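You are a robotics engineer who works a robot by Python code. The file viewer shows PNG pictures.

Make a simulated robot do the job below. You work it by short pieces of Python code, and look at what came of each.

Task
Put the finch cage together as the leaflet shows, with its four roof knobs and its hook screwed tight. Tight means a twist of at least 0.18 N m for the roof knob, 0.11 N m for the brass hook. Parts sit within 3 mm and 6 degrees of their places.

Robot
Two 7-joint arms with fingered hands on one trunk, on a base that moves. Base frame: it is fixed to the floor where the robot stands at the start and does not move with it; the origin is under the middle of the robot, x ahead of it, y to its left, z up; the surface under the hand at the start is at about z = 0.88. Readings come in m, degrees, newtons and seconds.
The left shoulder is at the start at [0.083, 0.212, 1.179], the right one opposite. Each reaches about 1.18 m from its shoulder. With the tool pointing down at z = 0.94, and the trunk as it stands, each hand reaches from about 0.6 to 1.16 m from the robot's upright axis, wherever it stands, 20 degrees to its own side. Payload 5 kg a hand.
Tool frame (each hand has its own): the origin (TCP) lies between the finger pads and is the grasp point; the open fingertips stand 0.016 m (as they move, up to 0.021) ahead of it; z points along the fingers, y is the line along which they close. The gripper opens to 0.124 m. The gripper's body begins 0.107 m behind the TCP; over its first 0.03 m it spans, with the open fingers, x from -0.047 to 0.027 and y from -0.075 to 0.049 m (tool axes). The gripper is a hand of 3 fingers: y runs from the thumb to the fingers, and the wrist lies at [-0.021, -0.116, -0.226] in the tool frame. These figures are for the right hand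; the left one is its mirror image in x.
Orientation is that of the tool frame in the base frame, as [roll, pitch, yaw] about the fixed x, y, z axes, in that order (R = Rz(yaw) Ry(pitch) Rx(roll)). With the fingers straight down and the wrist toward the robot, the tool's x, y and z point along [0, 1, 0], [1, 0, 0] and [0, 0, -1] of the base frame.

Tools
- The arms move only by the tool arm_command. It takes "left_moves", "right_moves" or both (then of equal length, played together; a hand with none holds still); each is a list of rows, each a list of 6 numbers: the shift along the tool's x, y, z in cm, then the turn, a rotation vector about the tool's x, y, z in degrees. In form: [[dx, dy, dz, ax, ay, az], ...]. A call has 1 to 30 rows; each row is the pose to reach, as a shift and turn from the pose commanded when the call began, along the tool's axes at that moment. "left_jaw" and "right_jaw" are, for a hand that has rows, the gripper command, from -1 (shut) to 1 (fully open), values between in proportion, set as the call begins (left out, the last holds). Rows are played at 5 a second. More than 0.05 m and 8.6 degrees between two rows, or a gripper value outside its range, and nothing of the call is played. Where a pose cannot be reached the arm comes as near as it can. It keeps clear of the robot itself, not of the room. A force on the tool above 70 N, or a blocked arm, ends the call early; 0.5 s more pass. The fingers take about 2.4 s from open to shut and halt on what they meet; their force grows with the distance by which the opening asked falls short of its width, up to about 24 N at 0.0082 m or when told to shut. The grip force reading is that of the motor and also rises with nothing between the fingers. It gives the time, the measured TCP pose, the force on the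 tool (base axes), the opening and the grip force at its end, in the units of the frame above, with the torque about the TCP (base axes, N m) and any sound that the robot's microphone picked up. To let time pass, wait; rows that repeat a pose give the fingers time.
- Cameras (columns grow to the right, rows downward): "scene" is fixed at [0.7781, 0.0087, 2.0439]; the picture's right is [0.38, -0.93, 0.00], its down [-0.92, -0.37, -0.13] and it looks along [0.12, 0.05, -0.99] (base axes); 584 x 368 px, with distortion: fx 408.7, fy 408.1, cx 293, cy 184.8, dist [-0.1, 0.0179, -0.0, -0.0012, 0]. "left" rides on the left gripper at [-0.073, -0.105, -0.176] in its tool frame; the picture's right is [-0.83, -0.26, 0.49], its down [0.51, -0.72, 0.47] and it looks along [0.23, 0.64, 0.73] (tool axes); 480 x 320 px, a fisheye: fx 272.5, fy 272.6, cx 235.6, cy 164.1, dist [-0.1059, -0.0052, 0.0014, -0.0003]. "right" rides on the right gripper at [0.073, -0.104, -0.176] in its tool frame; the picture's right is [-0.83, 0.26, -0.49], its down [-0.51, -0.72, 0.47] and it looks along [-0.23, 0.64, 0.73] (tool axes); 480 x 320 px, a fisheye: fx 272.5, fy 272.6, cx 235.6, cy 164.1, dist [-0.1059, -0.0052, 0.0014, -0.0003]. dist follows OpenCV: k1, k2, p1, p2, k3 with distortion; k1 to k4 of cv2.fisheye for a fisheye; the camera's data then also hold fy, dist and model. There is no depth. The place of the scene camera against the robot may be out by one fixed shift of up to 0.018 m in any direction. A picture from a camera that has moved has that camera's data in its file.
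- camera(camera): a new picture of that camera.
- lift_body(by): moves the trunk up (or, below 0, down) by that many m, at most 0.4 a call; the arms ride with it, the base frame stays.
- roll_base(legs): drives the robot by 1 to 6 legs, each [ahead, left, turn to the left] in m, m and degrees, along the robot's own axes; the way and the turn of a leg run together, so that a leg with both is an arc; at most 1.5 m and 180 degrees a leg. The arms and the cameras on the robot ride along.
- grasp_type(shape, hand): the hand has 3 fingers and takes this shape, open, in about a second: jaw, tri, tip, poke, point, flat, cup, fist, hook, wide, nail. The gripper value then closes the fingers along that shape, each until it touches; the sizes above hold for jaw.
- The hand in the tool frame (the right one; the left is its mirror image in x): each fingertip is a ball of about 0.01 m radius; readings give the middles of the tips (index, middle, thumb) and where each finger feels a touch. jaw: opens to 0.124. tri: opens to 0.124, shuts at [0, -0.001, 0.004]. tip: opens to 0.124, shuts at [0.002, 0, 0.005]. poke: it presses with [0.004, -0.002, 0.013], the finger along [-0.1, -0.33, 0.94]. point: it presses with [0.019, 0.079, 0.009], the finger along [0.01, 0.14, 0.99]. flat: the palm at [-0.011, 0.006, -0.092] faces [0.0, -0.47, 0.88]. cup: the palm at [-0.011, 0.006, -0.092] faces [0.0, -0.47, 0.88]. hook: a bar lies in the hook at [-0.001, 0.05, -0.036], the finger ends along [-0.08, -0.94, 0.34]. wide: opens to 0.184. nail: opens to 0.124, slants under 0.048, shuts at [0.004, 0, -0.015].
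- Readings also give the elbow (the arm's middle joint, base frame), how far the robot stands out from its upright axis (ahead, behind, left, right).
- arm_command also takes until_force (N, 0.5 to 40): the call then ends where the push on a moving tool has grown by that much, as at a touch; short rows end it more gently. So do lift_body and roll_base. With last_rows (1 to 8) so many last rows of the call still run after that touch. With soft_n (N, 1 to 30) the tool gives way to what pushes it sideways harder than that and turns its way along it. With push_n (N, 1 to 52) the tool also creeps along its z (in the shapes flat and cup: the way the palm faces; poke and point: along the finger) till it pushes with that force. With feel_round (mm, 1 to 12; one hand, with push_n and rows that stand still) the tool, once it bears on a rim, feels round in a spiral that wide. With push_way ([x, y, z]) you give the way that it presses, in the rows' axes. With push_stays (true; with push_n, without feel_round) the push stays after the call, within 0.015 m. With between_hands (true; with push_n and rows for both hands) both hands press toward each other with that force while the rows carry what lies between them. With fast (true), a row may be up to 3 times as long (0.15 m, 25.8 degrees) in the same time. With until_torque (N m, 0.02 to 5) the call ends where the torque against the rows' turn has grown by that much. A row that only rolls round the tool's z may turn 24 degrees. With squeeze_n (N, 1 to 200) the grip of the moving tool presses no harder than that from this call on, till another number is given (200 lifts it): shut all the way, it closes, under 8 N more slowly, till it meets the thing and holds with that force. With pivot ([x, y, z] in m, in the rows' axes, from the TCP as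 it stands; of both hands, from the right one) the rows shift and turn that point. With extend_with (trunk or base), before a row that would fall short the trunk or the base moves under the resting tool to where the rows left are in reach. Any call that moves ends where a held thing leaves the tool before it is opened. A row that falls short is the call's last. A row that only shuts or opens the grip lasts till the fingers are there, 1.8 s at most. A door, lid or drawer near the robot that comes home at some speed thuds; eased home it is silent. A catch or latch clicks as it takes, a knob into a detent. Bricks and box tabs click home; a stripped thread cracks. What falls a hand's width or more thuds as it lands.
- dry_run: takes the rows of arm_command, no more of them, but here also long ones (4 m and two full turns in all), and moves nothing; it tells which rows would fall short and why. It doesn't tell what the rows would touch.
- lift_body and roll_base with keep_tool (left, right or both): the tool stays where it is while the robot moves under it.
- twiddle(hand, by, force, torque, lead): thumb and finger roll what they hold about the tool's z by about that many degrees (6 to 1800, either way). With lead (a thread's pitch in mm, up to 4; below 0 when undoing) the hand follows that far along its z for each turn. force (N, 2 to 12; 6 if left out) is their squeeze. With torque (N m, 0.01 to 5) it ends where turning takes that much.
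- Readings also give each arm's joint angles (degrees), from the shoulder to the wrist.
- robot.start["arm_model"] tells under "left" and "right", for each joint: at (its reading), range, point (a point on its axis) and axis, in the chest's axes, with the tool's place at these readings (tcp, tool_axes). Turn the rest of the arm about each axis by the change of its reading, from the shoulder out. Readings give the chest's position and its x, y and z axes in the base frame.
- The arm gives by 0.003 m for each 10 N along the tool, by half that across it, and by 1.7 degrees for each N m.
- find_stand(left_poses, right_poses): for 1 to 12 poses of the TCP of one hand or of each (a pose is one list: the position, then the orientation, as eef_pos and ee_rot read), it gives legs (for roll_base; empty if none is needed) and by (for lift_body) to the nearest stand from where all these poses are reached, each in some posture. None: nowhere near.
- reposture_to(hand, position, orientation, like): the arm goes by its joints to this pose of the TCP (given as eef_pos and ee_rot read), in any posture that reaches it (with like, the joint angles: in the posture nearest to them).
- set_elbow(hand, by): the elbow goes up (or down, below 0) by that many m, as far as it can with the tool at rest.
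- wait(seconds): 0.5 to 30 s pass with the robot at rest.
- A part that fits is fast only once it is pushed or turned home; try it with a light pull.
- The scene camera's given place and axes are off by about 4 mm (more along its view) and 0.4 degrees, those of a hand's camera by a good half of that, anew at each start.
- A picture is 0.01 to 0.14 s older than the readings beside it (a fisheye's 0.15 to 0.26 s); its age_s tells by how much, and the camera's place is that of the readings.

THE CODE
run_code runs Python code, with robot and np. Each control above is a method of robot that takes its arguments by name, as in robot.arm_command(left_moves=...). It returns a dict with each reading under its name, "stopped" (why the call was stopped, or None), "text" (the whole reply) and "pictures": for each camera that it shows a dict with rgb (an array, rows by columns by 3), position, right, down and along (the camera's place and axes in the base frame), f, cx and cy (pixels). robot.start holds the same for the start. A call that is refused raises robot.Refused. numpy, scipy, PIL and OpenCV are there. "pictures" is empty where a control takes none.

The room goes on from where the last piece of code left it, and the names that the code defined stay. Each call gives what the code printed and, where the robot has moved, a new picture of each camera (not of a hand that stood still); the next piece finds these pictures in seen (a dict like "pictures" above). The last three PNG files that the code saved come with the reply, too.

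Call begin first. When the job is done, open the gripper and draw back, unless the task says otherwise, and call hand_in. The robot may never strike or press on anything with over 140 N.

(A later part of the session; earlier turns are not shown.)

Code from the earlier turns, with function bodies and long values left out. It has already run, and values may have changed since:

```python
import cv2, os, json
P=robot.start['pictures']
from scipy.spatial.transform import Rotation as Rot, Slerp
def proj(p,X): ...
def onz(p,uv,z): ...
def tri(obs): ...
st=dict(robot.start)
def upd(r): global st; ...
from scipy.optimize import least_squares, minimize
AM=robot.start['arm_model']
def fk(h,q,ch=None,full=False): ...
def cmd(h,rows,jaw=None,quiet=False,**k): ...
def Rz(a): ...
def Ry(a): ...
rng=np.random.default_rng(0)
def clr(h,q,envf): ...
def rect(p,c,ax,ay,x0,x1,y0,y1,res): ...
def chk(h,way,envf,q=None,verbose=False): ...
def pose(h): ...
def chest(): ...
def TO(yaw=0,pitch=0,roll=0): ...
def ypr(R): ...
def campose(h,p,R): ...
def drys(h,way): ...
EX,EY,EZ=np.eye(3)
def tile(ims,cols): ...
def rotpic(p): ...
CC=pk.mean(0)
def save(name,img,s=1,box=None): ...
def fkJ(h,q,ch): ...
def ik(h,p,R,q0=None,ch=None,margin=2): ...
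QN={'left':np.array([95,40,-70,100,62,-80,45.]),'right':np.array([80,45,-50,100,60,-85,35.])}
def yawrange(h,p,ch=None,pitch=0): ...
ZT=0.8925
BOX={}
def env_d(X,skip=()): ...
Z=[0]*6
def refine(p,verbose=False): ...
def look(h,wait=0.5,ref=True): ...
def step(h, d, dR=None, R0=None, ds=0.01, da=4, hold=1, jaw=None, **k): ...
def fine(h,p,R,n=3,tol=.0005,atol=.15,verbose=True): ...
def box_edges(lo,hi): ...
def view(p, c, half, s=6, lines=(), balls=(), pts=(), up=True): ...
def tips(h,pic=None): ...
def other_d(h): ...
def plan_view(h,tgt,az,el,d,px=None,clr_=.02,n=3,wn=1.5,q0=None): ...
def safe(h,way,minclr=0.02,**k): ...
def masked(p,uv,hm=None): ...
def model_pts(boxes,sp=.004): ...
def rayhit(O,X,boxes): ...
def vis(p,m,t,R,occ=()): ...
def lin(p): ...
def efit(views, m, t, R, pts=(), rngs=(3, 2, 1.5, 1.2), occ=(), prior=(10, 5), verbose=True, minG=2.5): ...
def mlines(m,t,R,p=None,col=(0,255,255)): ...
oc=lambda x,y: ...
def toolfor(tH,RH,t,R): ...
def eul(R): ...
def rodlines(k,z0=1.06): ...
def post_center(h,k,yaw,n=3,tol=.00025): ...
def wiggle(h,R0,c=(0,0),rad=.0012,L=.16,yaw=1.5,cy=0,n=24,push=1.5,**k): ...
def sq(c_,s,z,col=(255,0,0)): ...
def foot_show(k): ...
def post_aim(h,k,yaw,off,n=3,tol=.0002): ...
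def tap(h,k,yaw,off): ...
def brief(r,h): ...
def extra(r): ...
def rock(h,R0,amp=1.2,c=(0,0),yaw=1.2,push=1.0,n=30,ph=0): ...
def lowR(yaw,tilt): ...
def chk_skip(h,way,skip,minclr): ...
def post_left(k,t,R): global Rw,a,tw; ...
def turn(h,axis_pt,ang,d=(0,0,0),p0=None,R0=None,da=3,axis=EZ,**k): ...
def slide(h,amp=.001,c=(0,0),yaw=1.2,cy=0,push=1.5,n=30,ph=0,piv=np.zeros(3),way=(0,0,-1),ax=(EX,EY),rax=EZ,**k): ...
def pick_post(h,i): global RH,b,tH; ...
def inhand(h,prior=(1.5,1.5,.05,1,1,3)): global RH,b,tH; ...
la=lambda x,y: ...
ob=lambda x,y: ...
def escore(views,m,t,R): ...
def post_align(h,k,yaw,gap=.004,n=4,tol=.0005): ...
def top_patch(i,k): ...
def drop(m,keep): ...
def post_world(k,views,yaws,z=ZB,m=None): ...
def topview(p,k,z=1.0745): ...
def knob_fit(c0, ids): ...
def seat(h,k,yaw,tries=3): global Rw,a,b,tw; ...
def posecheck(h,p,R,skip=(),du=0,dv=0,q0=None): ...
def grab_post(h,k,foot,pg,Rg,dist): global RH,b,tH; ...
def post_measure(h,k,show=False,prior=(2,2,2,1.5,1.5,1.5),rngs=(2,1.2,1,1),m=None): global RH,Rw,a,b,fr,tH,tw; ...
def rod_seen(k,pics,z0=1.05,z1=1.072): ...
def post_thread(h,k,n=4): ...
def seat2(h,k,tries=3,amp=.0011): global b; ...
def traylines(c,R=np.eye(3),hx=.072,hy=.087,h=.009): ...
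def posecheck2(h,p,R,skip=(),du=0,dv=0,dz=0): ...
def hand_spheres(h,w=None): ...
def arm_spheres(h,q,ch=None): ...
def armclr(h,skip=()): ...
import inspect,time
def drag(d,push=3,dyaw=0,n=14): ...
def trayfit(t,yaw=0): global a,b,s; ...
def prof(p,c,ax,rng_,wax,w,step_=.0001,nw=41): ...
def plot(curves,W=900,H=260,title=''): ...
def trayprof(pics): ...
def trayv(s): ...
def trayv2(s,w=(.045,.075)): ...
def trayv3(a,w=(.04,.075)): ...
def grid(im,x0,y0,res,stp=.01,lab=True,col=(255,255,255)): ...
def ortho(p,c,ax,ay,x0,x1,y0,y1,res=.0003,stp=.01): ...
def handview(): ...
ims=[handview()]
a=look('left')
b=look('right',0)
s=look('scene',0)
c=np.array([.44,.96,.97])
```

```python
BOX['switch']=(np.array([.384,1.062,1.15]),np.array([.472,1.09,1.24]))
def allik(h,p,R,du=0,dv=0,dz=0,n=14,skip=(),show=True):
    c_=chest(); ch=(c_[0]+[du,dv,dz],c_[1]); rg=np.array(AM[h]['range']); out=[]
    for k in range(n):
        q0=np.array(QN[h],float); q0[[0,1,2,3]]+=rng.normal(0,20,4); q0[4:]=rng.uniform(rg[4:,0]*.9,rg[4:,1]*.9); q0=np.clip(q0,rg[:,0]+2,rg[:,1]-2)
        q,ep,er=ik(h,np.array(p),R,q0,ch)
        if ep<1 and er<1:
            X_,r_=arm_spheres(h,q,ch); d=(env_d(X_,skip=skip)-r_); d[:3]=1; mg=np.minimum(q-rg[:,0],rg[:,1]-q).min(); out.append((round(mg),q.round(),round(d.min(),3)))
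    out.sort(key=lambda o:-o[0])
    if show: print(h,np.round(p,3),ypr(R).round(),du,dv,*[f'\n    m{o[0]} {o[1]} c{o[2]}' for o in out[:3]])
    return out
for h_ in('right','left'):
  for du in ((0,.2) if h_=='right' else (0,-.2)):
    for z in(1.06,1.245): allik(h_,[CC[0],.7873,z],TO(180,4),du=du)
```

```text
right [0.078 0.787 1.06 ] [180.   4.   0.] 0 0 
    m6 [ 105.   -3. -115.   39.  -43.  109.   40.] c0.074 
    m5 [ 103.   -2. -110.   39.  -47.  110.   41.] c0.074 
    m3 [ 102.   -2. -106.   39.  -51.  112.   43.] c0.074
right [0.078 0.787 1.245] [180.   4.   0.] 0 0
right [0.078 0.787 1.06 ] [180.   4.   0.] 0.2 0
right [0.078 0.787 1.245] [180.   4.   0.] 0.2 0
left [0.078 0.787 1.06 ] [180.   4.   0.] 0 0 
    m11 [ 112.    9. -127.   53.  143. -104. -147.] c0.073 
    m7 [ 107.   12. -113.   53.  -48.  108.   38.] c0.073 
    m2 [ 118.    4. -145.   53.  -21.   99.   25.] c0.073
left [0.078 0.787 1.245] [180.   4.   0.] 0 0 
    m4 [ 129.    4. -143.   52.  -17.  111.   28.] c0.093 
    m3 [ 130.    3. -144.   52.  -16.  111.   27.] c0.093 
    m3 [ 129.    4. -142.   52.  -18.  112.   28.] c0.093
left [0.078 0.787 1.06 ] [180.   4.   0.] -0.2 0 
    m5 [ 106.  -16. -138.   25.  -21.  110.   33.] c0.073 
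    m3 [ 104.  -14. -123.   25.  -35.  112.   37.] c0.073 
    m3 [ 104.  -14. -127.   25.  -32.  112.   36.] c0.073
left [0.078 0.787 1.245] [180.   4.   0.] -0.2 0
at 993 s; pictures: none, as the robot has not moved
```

```python
def bestik(h,p,R,ch,q0,skip=()):
    rg=np.array(AM[h]['range'],float)
    def f(q):
        pp,Rr=fk(h,q,ch); m=np.minimum(q-rg[:,0],rg[:,1]-q)
        return np.r_[(pp-p)*1000,np.degrees(Rot.from_matrix(R@Rr.T).as_rotvec())*3,np.maximum(30-m,0)**1.5*.02]
    s=least_squares(f,np.clip(q0,rg[:,0]+1,rg[:,1]-1),bounds=(rg[:,0],rg[:,1]),max_nfev=60); q=s.x
    return q,np.linalg.norm(s.fun[:6]),np.minimum(q-rg[:,0],rg[:,1]-q).min()
def chat(du,dv,dth=0,dz=0):
    c_=chest(); return (c_[0]+[du,dv,dz],Rz(dth)@c_[1])
print(chest()[0])
q0=np.array([115,10,-120,60,137,-100,-140.])
for roll in(0,-20):
  for dv in(0,.12):
    for du in(-.2,-.1,0,.15,.3):
      o=[]
      for dth in(0,25):
        q,e,m=bestik('right',np.array([CC[0],.7873,1.245]),Ry(-roll)@TO(180,4),chat(du,dv,dth),q0); o.append(f'{q.round()} e{e:.1f} m{m:.0f}')
      print(roll,dv,du,*o)
print(Ry(20)@TO(180,4))
```

```text
[0.1486 0.0637 1.3614]
0 0 -0.2 [ 125.   15. -127.   56.  147. -115. -147.] e0.2 m0 [ 135.   51. -130.   78.  141. -111. -133.] e0.1 m4
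0 0 -0.1 [ 123.    6. -124.   50.  150. -115. -142.] e0.3 m0 [ 131.   43. -126.   75.  146. -108. -129.] e0.1 m7
0 0 0 [ 123.   -6. -131.   39.  160. -115. -142.] e2.4 m0 [ 126.   34. -121.   68.  148. -107. -125.] e0.1 m8
0 0 0.15 [ 118.  -21. -132.   20.  164. -115. -139.] e23.9 m0 [ 119.   17. -114.   49.  148. -110. -122.] e0.2 m5
0 0 0.3 [ 112.  -23.  -90.   23.  128. -103. -127.] e72.1 m0 [ 114.   -6. -127.   16.  160. -115. -128.] e17.4 m0
0 0.12 -0.2 [ 131.   27. -123.   84.  148. -105. -133.] e0.1 m10 [ 140.   62. -127.  101.  142. -106. -119.] e0.1 m9
0 0.12 -0.1 [ 126.   19. -115.   80.  148. -104. -126.] e0.1 m11 [ 135.   52. -122.   98.  145. -100. -115.] e0.1 m15
0 0.12 0 [ 122.   10. -108.   73.  148. -104. -120.] e0.1 m11 [ 126.   43. -112.   92.  146.  -99. -109.] e0.0 m16
0 0.12 0.15 [ 117.   -7. -103.   54.  146. -108. -116.] e0.2 m7 [ 118.   27. -103.   77.  145.  -99. -104.] e0.1 m16
0 0.12 0.3 [ 112.  -23.  -90.   33.  134. -109. -115.] e24.6 m0 [ 115.    7. -101.   52.  145. -104. -106.] e0.1 m11
-20 0 -0.2 [ 120.   24. -114.   58.  149. -112. -152.] e0.2 m3 [ 133.   59. -124.   79.  146. -107. -143.] e0.1 m8
-20 0 -0.1 [ 117.   16. -108.   55.  149. -110. -146.] e0.2 m5 [ 126.   53. -115.   78.  147. -103. -137.] e0.1 m12
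-20 0 0 [ 114.    7. -103.   48.  147. -110. -141.] e0.2 m5 [ 118.   44. -105.   74.  145. -101. -130.] e0.1 m14
-20 0 0.15 [ 112.  -15. -104.   20.  149. -115. -143.] e2.2 m0 [ 113.   29.  -98.   61.  144. -100. -126.] e0.1 m15
-20 0 0.3 [ 110.  -23.  -90.   17.  136. -102. -138.] e42.2 m0 [ 110.    7.  -97.   32.  143. -106. -129.] e0.2 m9
-20 0.12 -0.2 [ 122.   37. -109.   86.  148. -102. -139.] e0.1 m13 [ 138.   71. -122.  102.  145. -101. -130.] e0.1 m14
-20 0.12 -0.1 [ 116.   30.  -99.   84.  146. -100. -131.] e0.1 m15 [ 123.   63. -105.  101.  144.  -96. -122.] e0.0 m19
-20 0.12 0 [ 112.   20.  -94.   79.  144.  -98. -125.] e0.0 m17 [ 113.   53.  -92.   97.  142.  -94. -115.] e0.0 m21
-20 0.12 0.15 [ 110.    4.  -90.   65.  142.  -97. -121.] e0.0 m18 [ 108.   37.  -87.   85.  139.  -91. -110.] e0.0 m24
-20 0.12 0.3 [ 110.  -18.  -91.   38.  142. -102. -125.] e0.3 m5 [ 108.   19.  -87.   67.  138.  -91. -111.] e0.0 m24
[[ 0.9397  0.0239 -0.3412]
 [-0.     -0.9976 -0.0698]
 [-0.342   0.0655 -0.9374]]
at 993 s; pictures: none, as the robot has not moved
```

```python
ims=[ortho(p,[.4675,v_,ZT],EX,-EZ,-.105,.105,-.18,.005,.0003) for v_,p in((1.005,a),(1.005,b),(.841,b),(.946,a))]
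save('v.png',tile(ims,2))
```

```text
at 993 s; pictures: v.png
```

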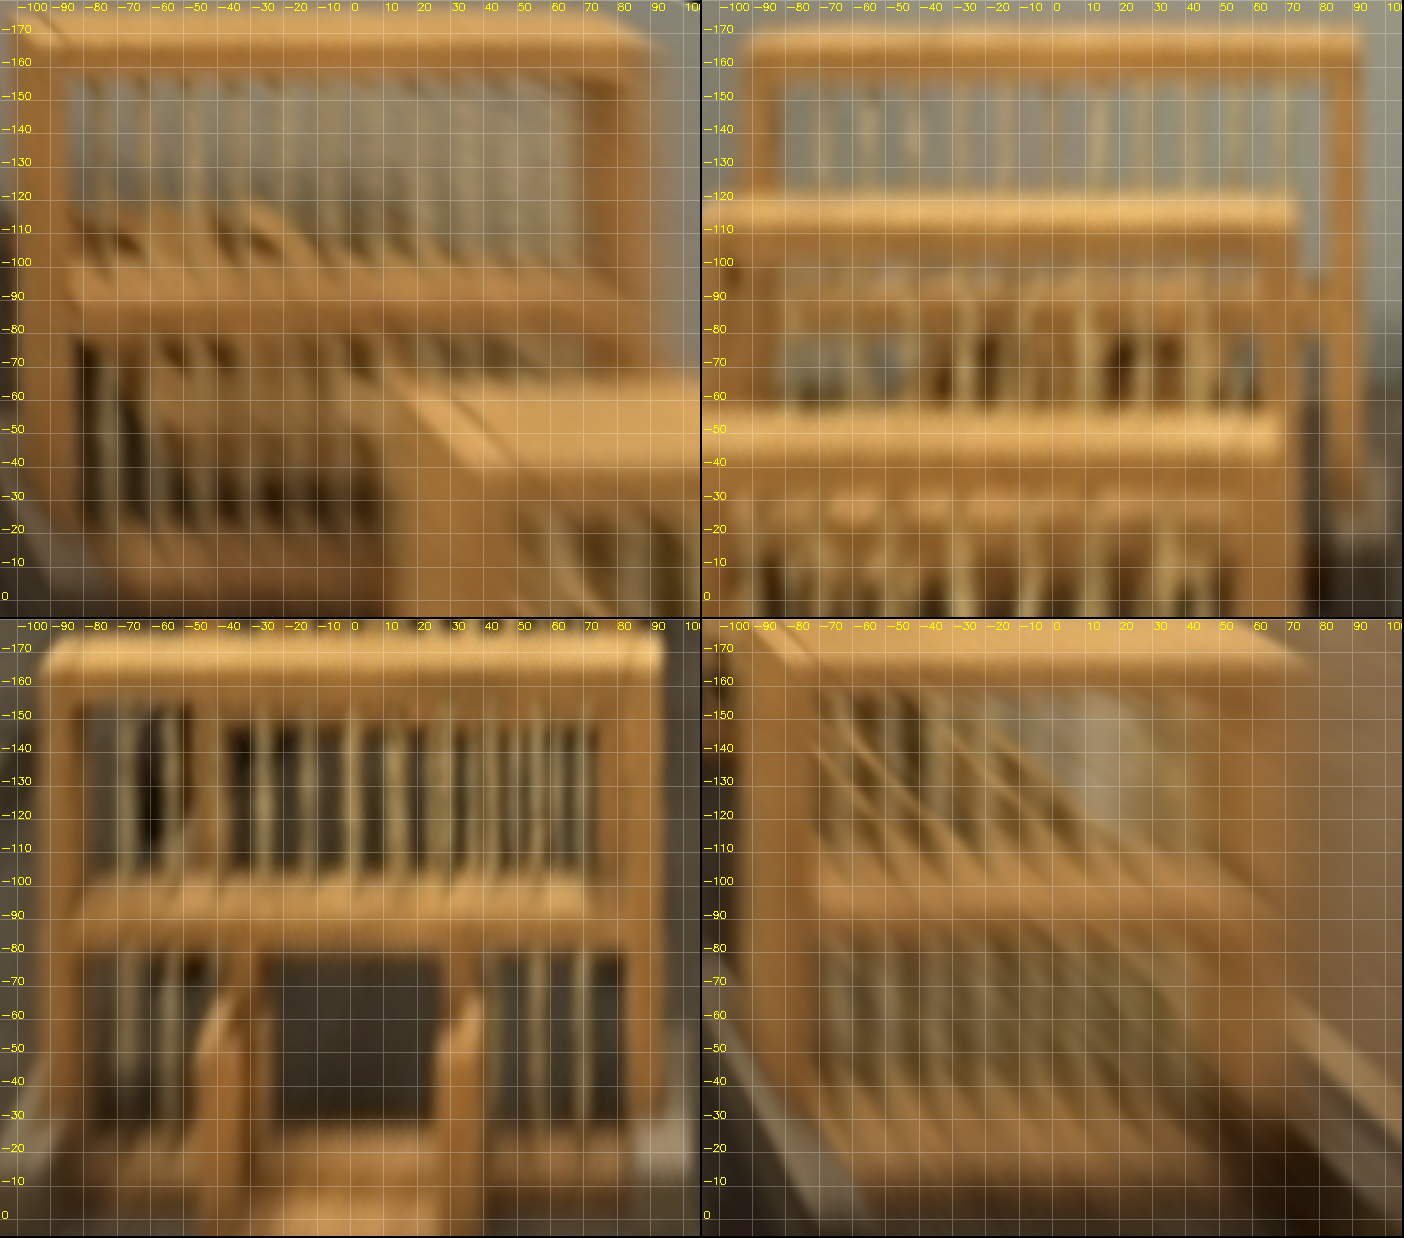

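```python
ch=chat(.08,.12,25)
q=np.array(st['right_joint angles'],float)
seq=[([.4675,1.009,1.058],TO(0,4)),([.4675,1.009,1.09],TO(0,4)),([.4675,1.0,1.27],TO(0,4)),([.40,.82,1.29],TO(0,4)),([.35,.80,1.29],TO(45,4)),([.3,.80,1.29],TO(90,4)),([.2,.79,1.29],TO(135,4)),([CC[0],.7873,1.28],TO(180,4)),([CC[0],.7873,1.235],TO(180,4)),([CC[0],.7873,1.065],TO(180,4))]
for p_,R_ in seq:
    q,e,m=bestik('right',np.array(p_),R_,ch,q); X_,r_=arm_spheres('right',q,ch); d=env_d(X_,skip=['back'])-r_; d[:3]=1
    print(p_,ypr(R_).round(),q.round(),f'e{e:.1f} m{m:.0f} clr {d.min():.3f}@{d.argmin()}')
```

```text
[0.4675, 1.009, 1.058] [-0.  4.  0.] [ 80.  83. -76. 108.  49. -59.  62.] e0.0 m36 clr -0.004@5
[0.4675, 1.009, 1.09] [-0.  4.  0.] [ 81.  84. -74. 109.  52. -62.  60.] e0.0 m35 clr -0.005@5
[0.4675, 1.0, 1.27] [-0.  4.  0.] [ 88.  82. -58. 108.  62. -81.  49.] e0.0 m34 clr 0.006@3
[0.4, 0.82, 1.29] [-0.  4.  0.] [ 141.   87. -107.  134.   68.  -91.   69.] e0.1 m10 clr 0.186@3
[0.35, 0.8, 1.29] [45.  4.  0.] [122.  90. -88. 129.  89. -69.  23.] e0.0 m15 clr 0.217@5
[0.3, 0.8, 1.29] [90.  4.  0.] [120.  81. -90. 116. 120. -68. -30.] e0.0 m28 clr 0.191@10
[0.2, 0.79, 1.29] [135.   4.   0.] [111.  60. -84. 101. 135. -86. -65.] e0.0 m29 clr 0.114@10
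[np.float64(0.07827402720001442), 0.7873, 1.28] [180.   4.   0.] [ 123.   34. -105.   84.  147. -101. -105.] e0.1 m14 clr 0.093@10
[np.float64(0.07827402720001442), 0.7873, 1.235] [180.   4.   0.] [ 120.   35. -106.   85.  144.  -98. -106.] e0.0 m17 clr 0.093@10
[np.float64(0.07827402720001442), 0.7873, 1.065] [180.   4.   0.] [ 110.   34. -110.   85.  137.  -88. -112.] e0.0 m27 clr 0.076@3
at 993 s; pictures: none, as the robot has not moved
```

```python
src=inspect.getsource(env_d).replace("1.07-X[:,1]","1.076-X[:,1]"); exec(src)
r=safe('left',[(np.array([.10,.90,1.25]),TO(-10)),(np.array([-.03,.84,1.25]),TO(0))],minclr=.03)
r=safe('right',[(np.array([.55,.88,1.22]),TO(0,4))],minclr=.03)
r=upd(robot.roll_base(legs=[[.12,-.08,0],[0,0,25]],keep_tool='both')); print(r['stopped'],st['robot x, y, heading'],chest()[0])
print(pose('left')[0],st['left_joint angles'],pose('right')[0],st['right_joint angles'],armclr('left'),armclr('right'))
```

```text
t=996.2 stop=None l p=[-0.0288  0.8378  1.2484] ypr=[-0.42  0.   -0.2 ] F=[ 0.1 -0.5  0.3] T=[-0.04 -0.01 -0.06] w=0.0285 g=0.2 
   clr plan (np.float64(0.054), 5) now (np.float64(0.144), 2) q [131.3, 43.3, -115.3, 99.5, 77.9, -60.4, 60.4]
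t=998.7 stop=None r p=[0.5496 0.8806 1.2206] ypr=[ 0.   4.2 -0.3] F=[ 0.3 -0.  -0.3] T=[-0.01  0.   -0.01] w=0.0416 g=0.1 
   clr plan (np.float64(0.132), 3) now (np.float64(0.133), 3) q [95.2, 59.2, -69.8, 90.2, 65.3, -68.2, 31.3]
None [0.2532, -0.1436, 46.6] [0.2283 0.1825 1.3636]
[-0.03    0.8392  1.2488] [128.0, 29.2, -109.3, 103.2, 81.0, -55.1, 55.3] [0.5476 0.882  1.2195] [93.2, 103.0, -72.1, 124.7, 65.8, -69.0, 51.4] (np.float64(0.174), 5) (np.float64(0.131), 3)
at 1006 s; pictures: scene, right, left
```

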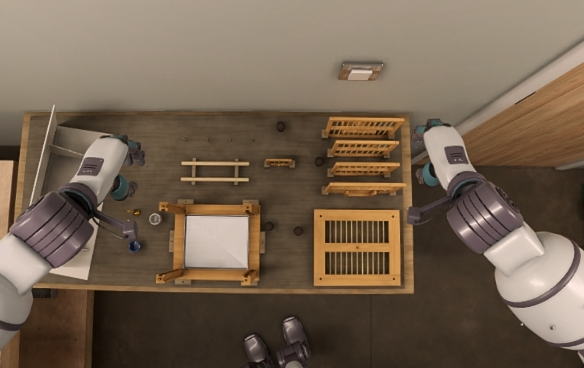

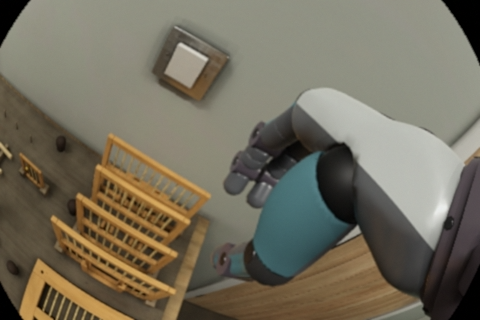

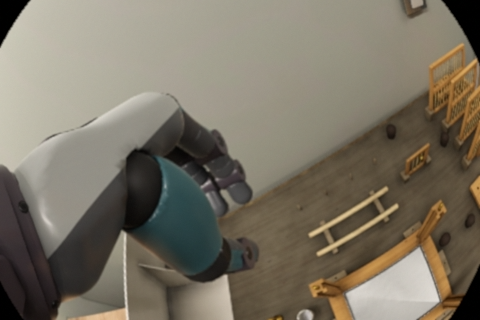

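```python
BLt=np.array([CC[0]-.09,CC[1]+.085,1.075])
for az,el,d in((180,30,.22),(180,40,.22),(200,30,.22),(-120,25,.22)):
    q=plan_view('left',BLt,az,el,d,n=3,clr_=.025,px=(370,170))
```

```text
left 180 [ 130.   -8. -130.   92.   77. -109.   71.] 0.001 {'d': np.float64(0.22), 'obl': 0, 'px': array([370., 170.]), 'clr': np.float64(0.072), 'p': array([-0.0379,  0.7778,  1.1894]), 'ypr': array([31.,  4., 67.])}
left 180 [ 127.  -12. -133.   78.   85.  -81.    5.] 0.001 {'d': np.float64(0.22), 'obl': 0, 'px': array([370., 170.]), 'clr': np.float64(0.091), 'p': array([-0.0254,  0.8809,  1.1454]), 'ypr': array([ -5., -46.,  69.])}
left 200 [ 126.  -14. -135.   73.   89. -109.   49.] 0.003 {'d': np.float64(0.22), 'obl': 0, 'px': array([370., 170.]), 'clr': np.float64(0.079), 'p': array([-0.0454,  0.8091,  1.1856]), 'ypr': array([ 41., -13.,  75.])}
left -120 [ 112.  -15. -141.   41.  106. -109.   13.] 0.044 {'d': np.float64(0.209), 'obl': 9, 'px': array([372., 187.]), 'clr': np.float64(0.025), 'p': array([-0.098 ,  0.8385,  1.1266]), 'ypr': array([ 51., -48.,  74.])}
at 1006 s; pictures: none, as the robot has not moved
```

```python
Q={}
for az,el,d in((0,30,.22),(0,42,.22),(30,30,.22),(60,25,.22),(90,25,.24)):
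    Q[az,el]=plan_view('left',BLt,az,el,d,n=3,clr_=.025,px=(370,170))
```

```text
left 0 [ 107.   43. -113.   96.  143.  -70.   99.] 0.007 {'d': np.float64(0.222), 'obl': 2, 'px': array([366., 175.]), 'clr': np.float64(0.025), 'p': array([-0.0448,  0.6789,  1.09  ]), 'ypr': array([149., -76.,  63.])}
left 0 [ 105.   43. -110.   94.  126.  -66.   73.] 0.002 {'d': np.float64(0.22), 'obl': 0, 'px': array([370., 170.]), 'clr': np.float64(0.025), 'p': array([-0.0824,  0.6966,  1.0488]), 'ypr': array([ 39., -65., -27.])}
left 30 [ 101.   53. -110.  114.  120.  -37.  112.] 0.005 {'d': np.float64(0.221), 'obl': 2, 'px': array([365., 173.]), 'clr': np.float64(0.025), 'p': array([-0.0107,  0.6766,  1.0521]), 'ypr': array([ 58., -79., -45.])}
left 60 [ 103.   49. -103.  122.   13.   -7.   -9.] 0.004 {'d': np.float64(0.22), 'obl': 0, 'px': array([370., 170.]), 'clr': np.float64(0.086), 'p': array([0.0042, 0.7972, 1.1909]), 'ypr': array([-93.,  -2.,  75.])}
left 90 [ 101.   51. -107.  131.   -7.  -62.   77.] 0.003 {'d': np.float64(0.24), 'obl': 0, 'px': array([370., 170.]), 'clr': np.float64(0.081), 'p': array([-0.1102,  0.7609,  1.1476]), 'ypr': array([-16.,  38.,  28.])}
at 1006 s; pictures: none, as the robot has not moved
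```

```python
BOX['zone']=(CC+[-.11,-.11,0],CC+[.11,.14,.5])
for az,el,d in((0,35,.25),(0,45,.25),(25,35,.25),(-20,40,.25)):
    Q[az,el]=plan_view('left',BLt,az,el,d,n=3,clr_=.035,px=(400,130))
del BOX['zone']
```

```text
left 0 [ 103.   45. -103.   92.  139.  -87.   94.] 0.004 {'d': np.float64(0.251), 'obl': 1, 'px': array([400., 131.]), 'clr': np.float64(0.035), 'p': array([-0.0847,  0.6441,  1.1239]), 'ypr': array([144., -75.,  72.])}
left 0 [ 125.   36. -134.   93.  144.  -72.   69.] 0.001 {'d': np.float64(0.25), 'obl': 0, 'px': array([400., 130.]), 'clr': np.float64(0.049), 'p': array([-0.109 ,  0.6533,  1.1006]), 'ypr': array([ 72., -71.,  10.])}
left 25 [ 113.   52. -120.  108.  123.  -53.   82.] 0.006 {'d': np.float64(0.253), 'obl': 3, 'px': array([404., 132.]), 'clr': np.float64(0.035), 'p': array([-0.0889,  0.6356,  1.0526]), 'ypr': array([ 44., -63., -31.])}
left -20 [ 109.   33. -113.   76.  138. -101.   75.] 0.003 {'d': np.float64(0.25), 'obl': 0, 'px': array([400., 130.]), 'clr': np.float64(0.035), 'p': array([-0.1229,  0.6754,  1.1308]), 'ypr': array([115., -72.,  61.])}
at 1006 s; pictures: none, as the robot has not moved
```

```python
def evalview(h,p,R,tgts,q0=None):
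    p=np.array(p,float); c=dict(P[h]); c.update(campose(h,p,R)); q,ep,er=ik(h,p,R,q0); o=[]
    for t in tgts:
        w=np.array(t)-c['position']; uv=proj(c,np.array([t]))
        o.append(f"px{uv[0].round()}{'M' if masked(c,uv)[0] else ''} az{np.degrees(np.arctan2(w[1],w[0])):.0f} el{-np.degrees(np.arcsin(w[2]/np.linalg.norm(w))):.0f} d{np.linalg.norm(w):.3f}")
    print(h,p.round(3),ypr(R).round(),q.round(),f'e{max(ep,er):.0f}',clr(h,q,other_d(h)),*o)
    return q
BRt=BLt+[.18,0,0]
for p_,R_ in (([-.13,.87,1.08],TO(-55,10)),([-.12,.86,1.08],TO(-50,25)),([-.12,.84,1.06],TO(-40,25)),([-.11,.87,1.06],TO(-50,25,-15)),([-.11,.87,1.06],TO(-50,25,15))):
    evalview('left',p_,R_,[BLt,BRt])
```

```text
Traceback (most recent call last):
  File "code159", line 10, in <module>
    evalview('left',p_,R_,[BLt,BRt])
    ~~~~~~~~^^^^^^^^^^^^^^^^^^^^^^^^
  File "code159", line 5, in evalview
    o.append(f"px{uv[0].round()}{'M' if masked(c,uv)[0] else ''} az{np.degrees(np.arctan2(w[1],w[0])):.0f} el{-np.degrees(np.arcsin(w[2]/np.linalg.norm(w))):.0f} d{np.linalg.norm(w):.3f}")
                                        ~~~~~~^^^^^^
  File "code41", line 5, in masked
    H,W=p['rgb'].shape[:2]; m=(uv[:,0]<4)|(uv[:,0]>W-5)|(uv[:,1]<4)|(uv[:,1]>H-5)
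        ^^^^^^^^^^^^^^
AttributeError: 'NoneType' object has no attribute 'shape'
at 1006 s; pictures: none, as the robot has not moved
```

```python
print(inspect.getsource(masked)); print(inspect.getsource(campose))
def evalview(h,p,R,tgts,q0=None):
    p=np.array(p,float); c=dict(P[h]); c.update(campose(h,p,R)); c['rgb']=np.zeros((320,480,3),np.uint8); q,ep,er=ik(h,p,R,q0); o=[]
    for t in tgts:
        w=np.array(t)-c['position']; uv=proj(c,np.array([t]))
        o.append(f"px{uv[0].round()}{'M' if masked(c,uv)[0] else ''} az{np.degrees(np.arctan2(w[1],w[0])):.0f} el{-np.degrees(np.arcsin(w[2]/np.linalg.norm(w))):.0f} d{np.linalg.norm(w):.3f}")
    print(h,p.round(3),ypr(R).round(),q.round(),f'e{max(ep,er):.0f}',clr(h,q,other_d(h)),*o)
    return q
for p_,R_ in (([-.13,.87,1.08],TO(-55,10)),([-.12,.86,1.08],TO(-50,25)),([-.12,.84,1.06],TO(-40,25)),([-.11,.87,1.06],TO(-50,25,-15)),([-.11,.87,1.06],TO(-50,25,15))):
    evalview('left',p_,R_,[BLt,BRt])
```

```text
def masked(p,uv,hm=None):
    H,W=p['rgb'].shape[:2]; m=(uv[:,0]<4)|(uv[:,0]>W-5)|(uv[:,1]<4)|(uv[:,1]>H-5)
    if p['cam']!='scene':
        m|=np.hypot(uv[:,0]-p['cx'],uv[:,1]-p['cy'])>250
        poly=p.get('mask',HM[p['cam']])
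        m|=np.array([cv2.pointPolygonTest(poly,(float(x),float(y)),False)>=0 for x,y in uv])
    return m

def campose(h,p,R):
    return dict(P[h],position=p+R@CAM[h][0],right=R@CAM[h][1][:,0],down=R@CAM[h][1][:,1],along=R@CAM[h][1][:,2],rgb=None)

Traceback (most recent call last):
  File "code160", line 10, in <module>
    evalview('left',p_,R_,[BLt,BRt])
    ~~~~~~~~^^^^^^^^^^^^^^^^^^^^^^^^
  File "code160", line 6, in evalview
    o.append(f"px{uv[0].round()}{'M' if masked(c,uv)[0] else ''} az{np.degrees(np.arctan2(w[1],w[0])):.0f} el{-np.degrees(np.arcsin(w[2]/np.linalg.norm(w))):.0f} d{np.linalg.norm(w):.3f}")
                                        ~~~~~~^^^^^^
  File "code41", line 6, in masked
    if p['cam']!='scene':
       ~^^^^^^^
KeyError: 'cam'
at 1006 s; pictures: none, as the robot has not moved
```

```python
def evalview(h,p,R,tgts,q0=None):
    p=np.array(p,float); c=campose(h,p,R); c['rgb']=np.zeros((320,480,3),np.uint8); c['cam']=h; q,ep,er=ik(h,p,R,q0); o=[]
    for t in tgts:
        w=np.array(t)-c['position']; uv=proj(c,np.array([t]))
        o.append(f"px{uv[0].round()}{'M' if masked(c,uv)[0] else ''} az{np.degrees(np.arctan2(w[1],w[0])):.0f} el{-np.degrees(np.arcsin(w[2]/np.linalg.norm(w))):.0f} d{np.linalg.norm(w):.3f}")
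    cl=clr(h,q,other_d(h)); print(h,p.round(3),ypr(R).round(),q.round(),f'e{max(ep,er):.0f} clr {cl[0]}@{cl[1]}',*o)
    return q
for p_,R_ in (([-.13,.87,1.08],TO(-55,10)),([-.12,.86,1.08],TO(-50,25)),([-.12,.84,1.06],TO(-40,25)),([-.11,.87,1.06],TO(-50,25,-15)),([-.11,.87,1.06],TO(-50,25,15))):
    evalview('left',p_,R_,[BLt,BRt])
```

```text
left [-0.13  0.87  1.08] [-55.  10.   0.] [ 97.  36. -92.  79. 122. -49. -51.] e0 clr 0.042@15 px[351. 107.] az16 el40 d0.250 px[350.  27.] az8 el23 d0.402
left [-0.12  0.86  1.08] [-50.  25.  -0.] [ 88.  42. -84.  86. 128. -38. -57.] e0 clr -0.008@15 px[353. 128.] az26 el30 d0.243 px[372.  57.] az14 el17 d0.400
left [-0.12  0.84  1.06] [-40.  25.   0.] [ 92.  46. -94.  95. 119. -23. -42.] e0 clr -0.009@14 px[340. 117.] az38 el26 d0.226 px[383.  43.] az20 el15 d0.376
left [-0.11  0.87  1.06] [-50.  25. -15.] [ 84.  34. -79.  72. 136. -55. -60.] e0 clr -0.038@15 px[355. 138.] az13 el27 d0.247 px[368.  82.] az7 el16 d0.414
left [-0.11  0.87  1.06] [-50.  25.  15.] [ 124.   30. -143.   95.   69.   18.   19.] e0 clr 0.021@10 px[339.  89.] az37 el23 d0.196 px[364.   7.] az18 el13 d0.351
at 1006 s; pictures: none, as the robot has not moved
```

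```python
r=safe('left',[(np.array([-.12,.87,1.22]),TO(-55,10)),(np.array([-.13,.87,1.09]),TO(-55,10))],minclr=.03)
way=[(np.array(p_),R_) for p_,R_ in [([.45,.86,1.29],TO(0,4)),([.38,.83,1.29],TO(45,4)),([.3,.81,1.29],TO(90,4)),([.2,.79,1.29],TO(135,4)),([CC[0],.7873,1.28],TO(180,4)),([CC[0],.7873,1.24],TO(180,4))]]
print(drys('right',way)); print(chk('right',way,other_d('right')))
```

```text
t=1009.4 stop=None l p=[-0.1315  0.8698  1.0896] ypr=[-55.15   9.8    0.2 ] F=[-0.6 -1.   0.3] T=[ 0.03 -0.01 -0.02] w=0.0285 g=0.1 
   clr plan (np.float64(0.047), 15) now (np.float64(0.046), 15) q [96.2, 36.1, -89.2, 79.6, 119.8, -51.4, -49.8]
['every row is in reach', 'right fingertips at the last pose, as now bent (base frame): [[0.737, 0.187, 1.24], [0.728, 0.21, 1.24], [0.793, 0.222, 1.236]]']
((np.float64(0.097), 10), np.float64(0.0), array([  99.,   35.,  -74.,   85.,  129., -111.,  -92.]))
at 1009 s; pictures: scene, left
```

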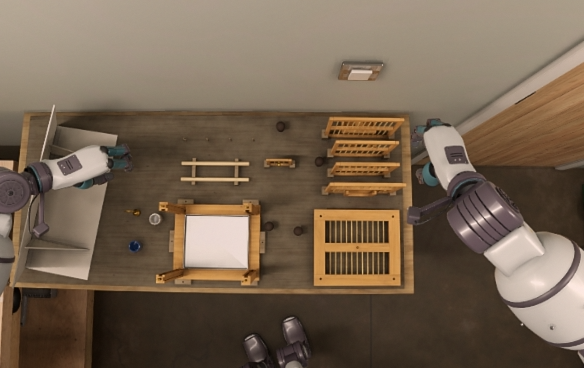

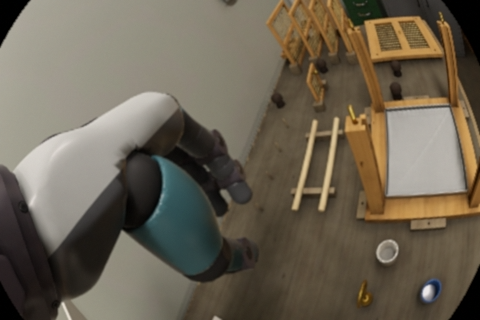

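```python
r=safe('right',way[:3],minclr=.03); r=upd(robot.set_elbow(hand='right',by=.08)); print(st['right_joint angles'])
r=safe('right',way[3:],minclr=.03)
a=look('left'); b=look('right',0); print(a.get('nlm'),b.get('nlm'),b['p'],ypr(b['R']))
save('b.png',b['rgb'],2)
save('v.png',tile([view(p,c,.025,10,rodlines() if 0 else ()) for p in(a,b) for c in(BLt,BRt)],2))
```

```text
t=1014.2 stop=None r p=[0.3005 0.8102 1.2912] ypr=[89.67  3.9   0.1 ] F=[-0.2 -0.5 -0.4] T=[0.   0.   0.01] w=0.0416 g=0.0 
   clr plan (np.float64(0.134), 3) now (np.float64(0.188), 10) q [94.3, 79.2, -62.8, 114.2, 116.5, -72.6, -28.4]
[144.7, 78.7, -120.4, 113.9, 124.4, -63.5, -34.3]
t=1020.8 stop=None r p=[0.0794 0.786  1.2392] ypr=[-179.63    4.      0.2 ] F=[ 1.   0.3 -0.4] T=[-0.    0.02 -0.01] w=0.0416 g=0.0 
   clr plan (np.float64(0.097), 10) now (np.float64(0.101), 10) q [119.8, 34.6, -108.2, 84.6, 145.2, -97.9, -107.4]
7 6 [0.0781 0.7844 1.2393] [-179.73    4.16    0.12]
at 1021 s; pictures: scene, right, b.png, v.png
```

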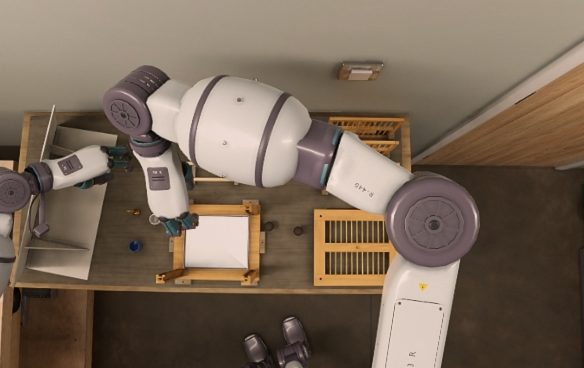

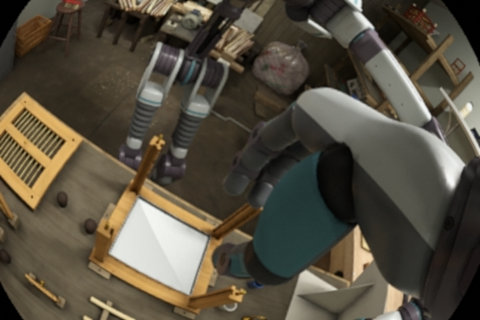

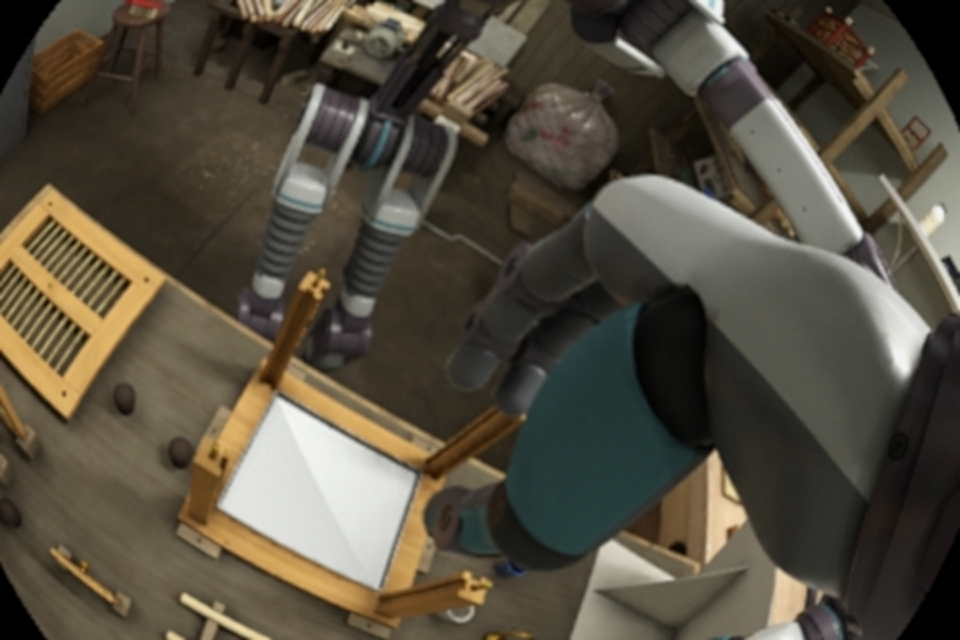

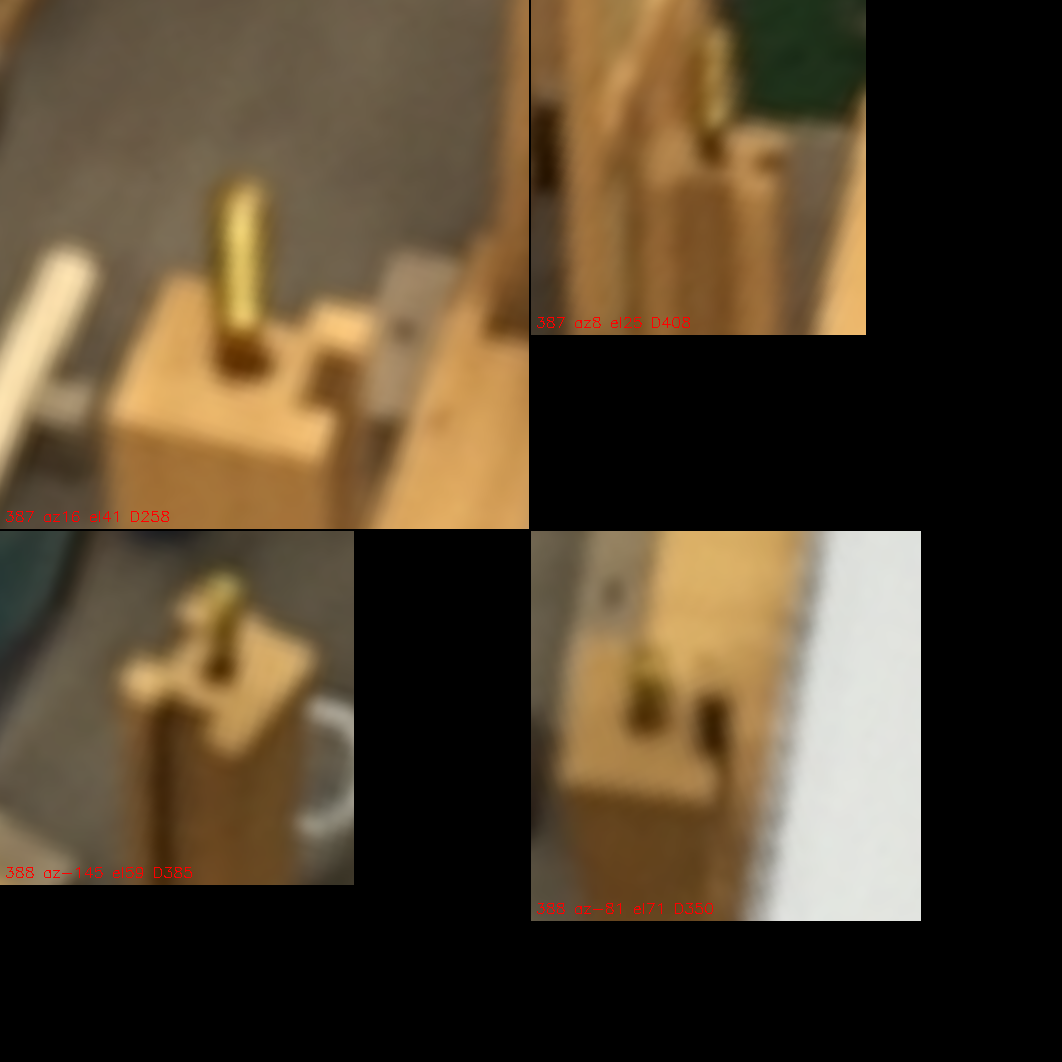

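```python
ZP=1.0707
def postmodel(sx,sy,L=.05):
    # sx,sy: directions of the grooved faces; origin at the top centre
    B=[([-.01,-.01],[.006,.006]),([.006,-.01],[.01,-.0045]),([-.01,.006],[-.0045,.01]),([.0045,.0045],[.01,.01])]
    out=[]
    for lo,hi in B:
        a_=np.array(lo)*[sx,sy]; b_=np.array(hi)*[sx,sy]; out.append((np.r_[np.minimum(a_,b_),-L],np.r_[np.maximum(a_,b_),0]))
    m=model_pts(out,sp=.003)
    keep=m['P'][:,2]>-L+.001
    for k in('P','T','N1','N2'): m[k]=m[k][keep]
    # add short top edges
    Pn,Tn,N1,N2=[],[],[],[]
    poly=np.array([[-10,-10],[10,-10],[10,-4.5],[6,-4.5],[6,4.5],[10,4.5],[10,10],[4.5,10],[4.5,6],[-4.5,6],[-4.5,10],[-10,10]])/1000.
    keep=np.abs(m['T'][:,2])>.5
    for k in('P','T','N1','N2'): m[k]=m[k][keep]
    for i in range(len(poly)):
        p0,p1=poly[i],poly[(i+1)%len(poly)]; Ln=np.linalg.norm(p1-p0); d=(p1-p0)/Ln; nn=np.array([d[1],-d[0]])
        for t in np.linspace(.0017,Ln-.0017,max(2,int(Ln/.0015))):
            x=p0+d*t; Pn.append(np.r_[x*[sx,sy],0]); Tn.append(np.r_[d*[sx,sy],0]); N1.append(np.r_[nn*[sx,sy],0]); N2.append(EZ)
    m['P']=np.r_[m['P'],Pn]; m['T']=np.r_[m['T'],Tn]; m['N1']=np.r_[m['N1'],N1]; m['N2']=np.r_[m['N2'],N2]
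    return m
PM={'BL':postmodel(1,-1),'BR':postmodel(-1,-1),'FL':postmodel(1,1),'FR':postmodel(-1,1)}
PN={k:np.array([CC[0]+(.1 if k[1]=='R' else -.1),CC[1]+(.085 if k[0]=='B' else -.085),ZP]) for k in PM}
PT={}
def postfit(k,pics,occ=()):
    t,R=efit([(p,None) for p in pics],PM[k],PN[k],np.eye(3),free=(1,1,0,0,0,1),rngs=(2,1.5,1.2),prior=(2,3),occ=occ,verbose=False); PT[k]=(t,R)
    print(k,((t-PN[k])*1000).round(2)[:2],'yaw',eul(R)[0].round(1)); return t,R
ims=[]
for k in('BL','BR'):
    for ps in([a],[b],[a,b]): t,R=postfit(k,ps)
    ims+=[view(p,PN[k],.025,10*np.linalg.norm(p['position']-PN[k])/.26,mlines(PM[k],t,R,p)) for p in(a,b)]
save('v.png',tile(ims,2))
```

```text
BL [ 0.33 -0.81] yaw 2.6
BL [-0.52 -0.51] yaw -0.3
BL [ 0.04 -0.71] yaw 2.4
BR [5.99 0.12] yaw 5.1
BR [ 0.9  -0.94] yaw -0.8
BR [ 0.86 -0.73] yaw 2.1
at 1021 s; pictures: v.png
```

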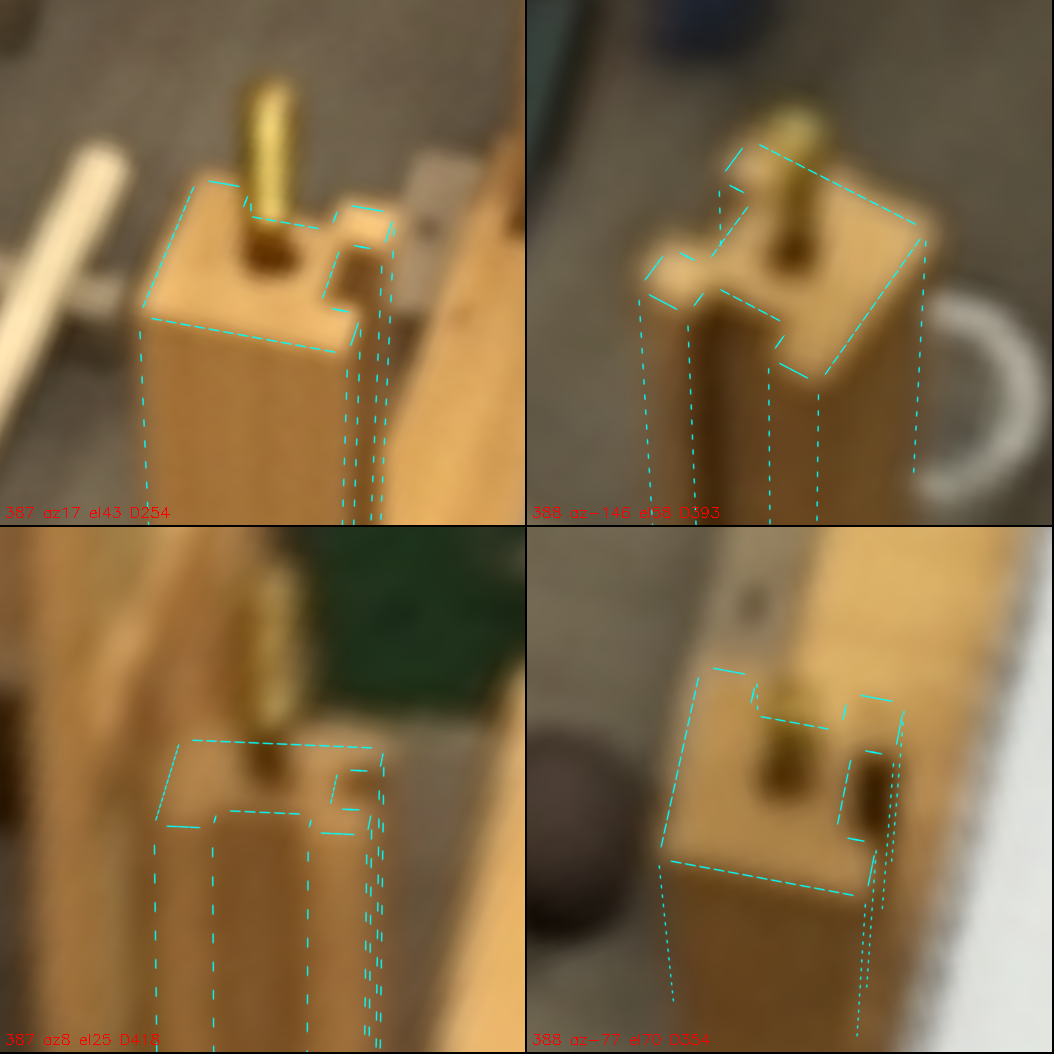

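```python
back_way=way[:4][::-1]
r=safe('right',[way[4]]+back_way,minclr=.03,jaw=-.645)
r=safe('right',[(np.array([.472,.96,1.12]),TO(0,4))],minclr=.02)
def panelmodel(hl,extra=()):
    B=[([-hl,-.004,0],[-hl+.01,.004,.165]),([hl-.01,-.004,0],[hl,.004,.165]),([-hl+.01,-.004,.155],[hl-.01,.004,.165]),([-hl+.01,-.004,.08],[hl-.01,.004,.09]),([-hl+.01,-.004,0],[hl-.01,.004,.014])]
    return model_pts(B+list(extra),sp=.005)
mback=panelmodel(.093); mside=panelmodel(.078)
b=look('right'); s=look('scene',0); print(b.get('nlm'),b['p'],st['right_joint angles'])
occ=[BOX['side2'],BOX['side1']]
t,R=efit([(b,None)],mback,[.4675,1.009,ZT],np.eye(3),free=(1,1,0,1,0,1),prior=(3,3,3,.7,1,.5),occ=occ); print(t,eul(R),t+R@[0,0,.16])
save('v.png',view(b,[.4675,1.009,1.0],(.13,.11),5,mlines(mback,t,R,b),tips('right',b)))
```

```text
DRY ['right hand would fall short: row 5 (row 5: joint 3, 6 at its end (1 is at the shoulder); short by 0.037 m and 148.0 degrees; another posture of the arm reaches the last pose; with extend_with the robot looks for a place from which the rows are in reach)', 'right fingertips at the last pose, as now bent (base frame): [[0.989, -0.085, 1.288], [0.998, -0.108, 1.288], [0.933, -0.12, 1.284]]']
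NOT SAFE (np.float64(0.003), 1) 116.5 [ -15.  145.  -25.  113.  -30.   -9. -170.]
7 [0.0779 0.7841 1.2395] [119.8, 34.6, -108.2, 84.7, 145.2, -97.9, -107.4]
numpy/_core/fromnumeric.py:3860: RuntimeWarning: Mean of empty slice.
  return _methods._mean(a, axis=axis, dtype=dtype,
numpy/_core/_methods.py:144: RuntimeWarning: invalid value encountered in scalar divide
  ret = ret.dtype.type(ret / rcount)
efit n [0] med px nan d [0. 0. 0. 0. 0. 0.] sd [3.  3.  3.  0.7 1.  0.5]
[0.4675 1.009  0.8925] [-0.  0.  0.] [0.4675 1.009  1.0525]
at 1022 s; pictures: scene, v.png
```

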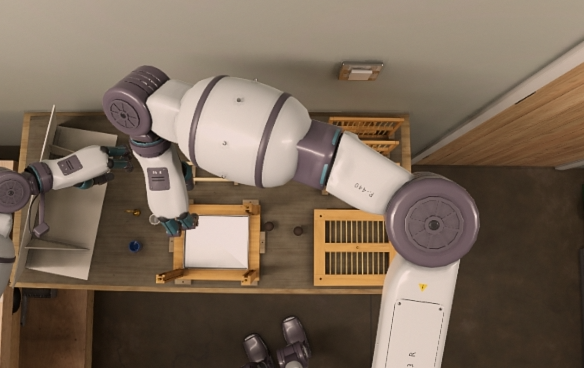

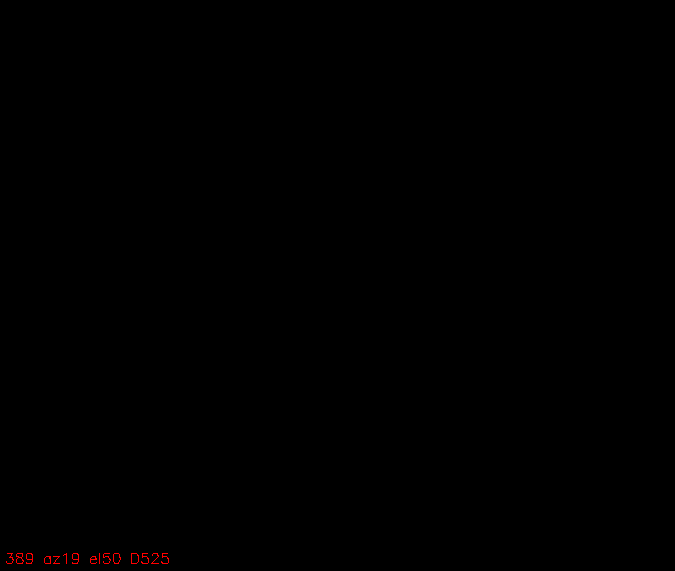

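```python
def must(r):
    assert r is not None and not r['stopped'], 'move refused or stopped'
    return r
must(safe('right',[way[4],way[3],way[2]],minclr=.03,jaw=-.645))
must(safe('right',[way[1],way[0]],minclr=.03))
must(safe('right',[(np.array([.472,.96,1.12]),TO(0,4))],minclr=.02))
b=look('right'); s=look('scene',0); print(b.get('nlm'),b['p'],st['right_joint angles'])
t,R=efit([(b,None)],mback,[.4675,1.009,ZT],np.eye(3),free=(1,1,0,1,0,1),prior=(3,3,3,.7,1,.5),occ=occ); print(t,eul(R),t+R@[0,0,.16])
save('v.png',view(b,[.4675,1.009,1.0],(.13,.11),5,mlines(mback,t,R,b),tips('right',b)))
```

```text
t=1026.0 stop=None r p=[0.3008 0.8089 1.2918] ypr=[90.1  4.5 -0.2] F=[-0.1 -0.5  0.4] T=[-0.02  0.02  0.01] w=0.0237 g=0.0 
   clr plan (np.float64(0.097), 10) now (np.float64(0.189), 10) q [143.2, 79.1, -118.8, 114.1, 124.3, -63.5, -34.7]
t=1029.8 stop=None r p=[0.4502 0.8583 1.2894] ypr=[-0.09  4.   -0.4 ] F=[ 0.6 -0.4  0.5] T=[ 0.02 -0.02 -0.02] w=0.0237 g=0.0 
   clr plan (np.float64(0.157), 3) now (np.float64(0.158), 3) q [141.3, 91.0, -109.6, 128.4, 66.2, -87.3, 60.0]
t=1031.8 stop=None r p=[0.4708 0.9613 1.1197] ypr=[-0.22  3.8   0.  ] F=[-0.2 -0.3 -0.1] T=[-0.01  0.    0.01] w=0.0237 g=0.0 
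   clr plan (np.float64(0.043), 3) now (np.float64(0.043), 3) q [123.7, 88.0, -116.9, 115.9, 53.3, -63.6, 62.9]
0 [0.4712 0.9621 1.1193] [123.7, 88.0, -116.9, 115.9, 53.2, -63.6, 63.0]
efit n [197] med px 0.16 d [-0.03 -1.72 -0.   -1.42  0.    0.2 ] sd [0.08 0.09 3.   0.07 1.   0.09]
[0.4675 1.0052 0.8925] [ 0.2  -1.42  0.  ] [0.4675 1.0092 1.0525]
at 1032 s; pictures: scene, right, v.png
```

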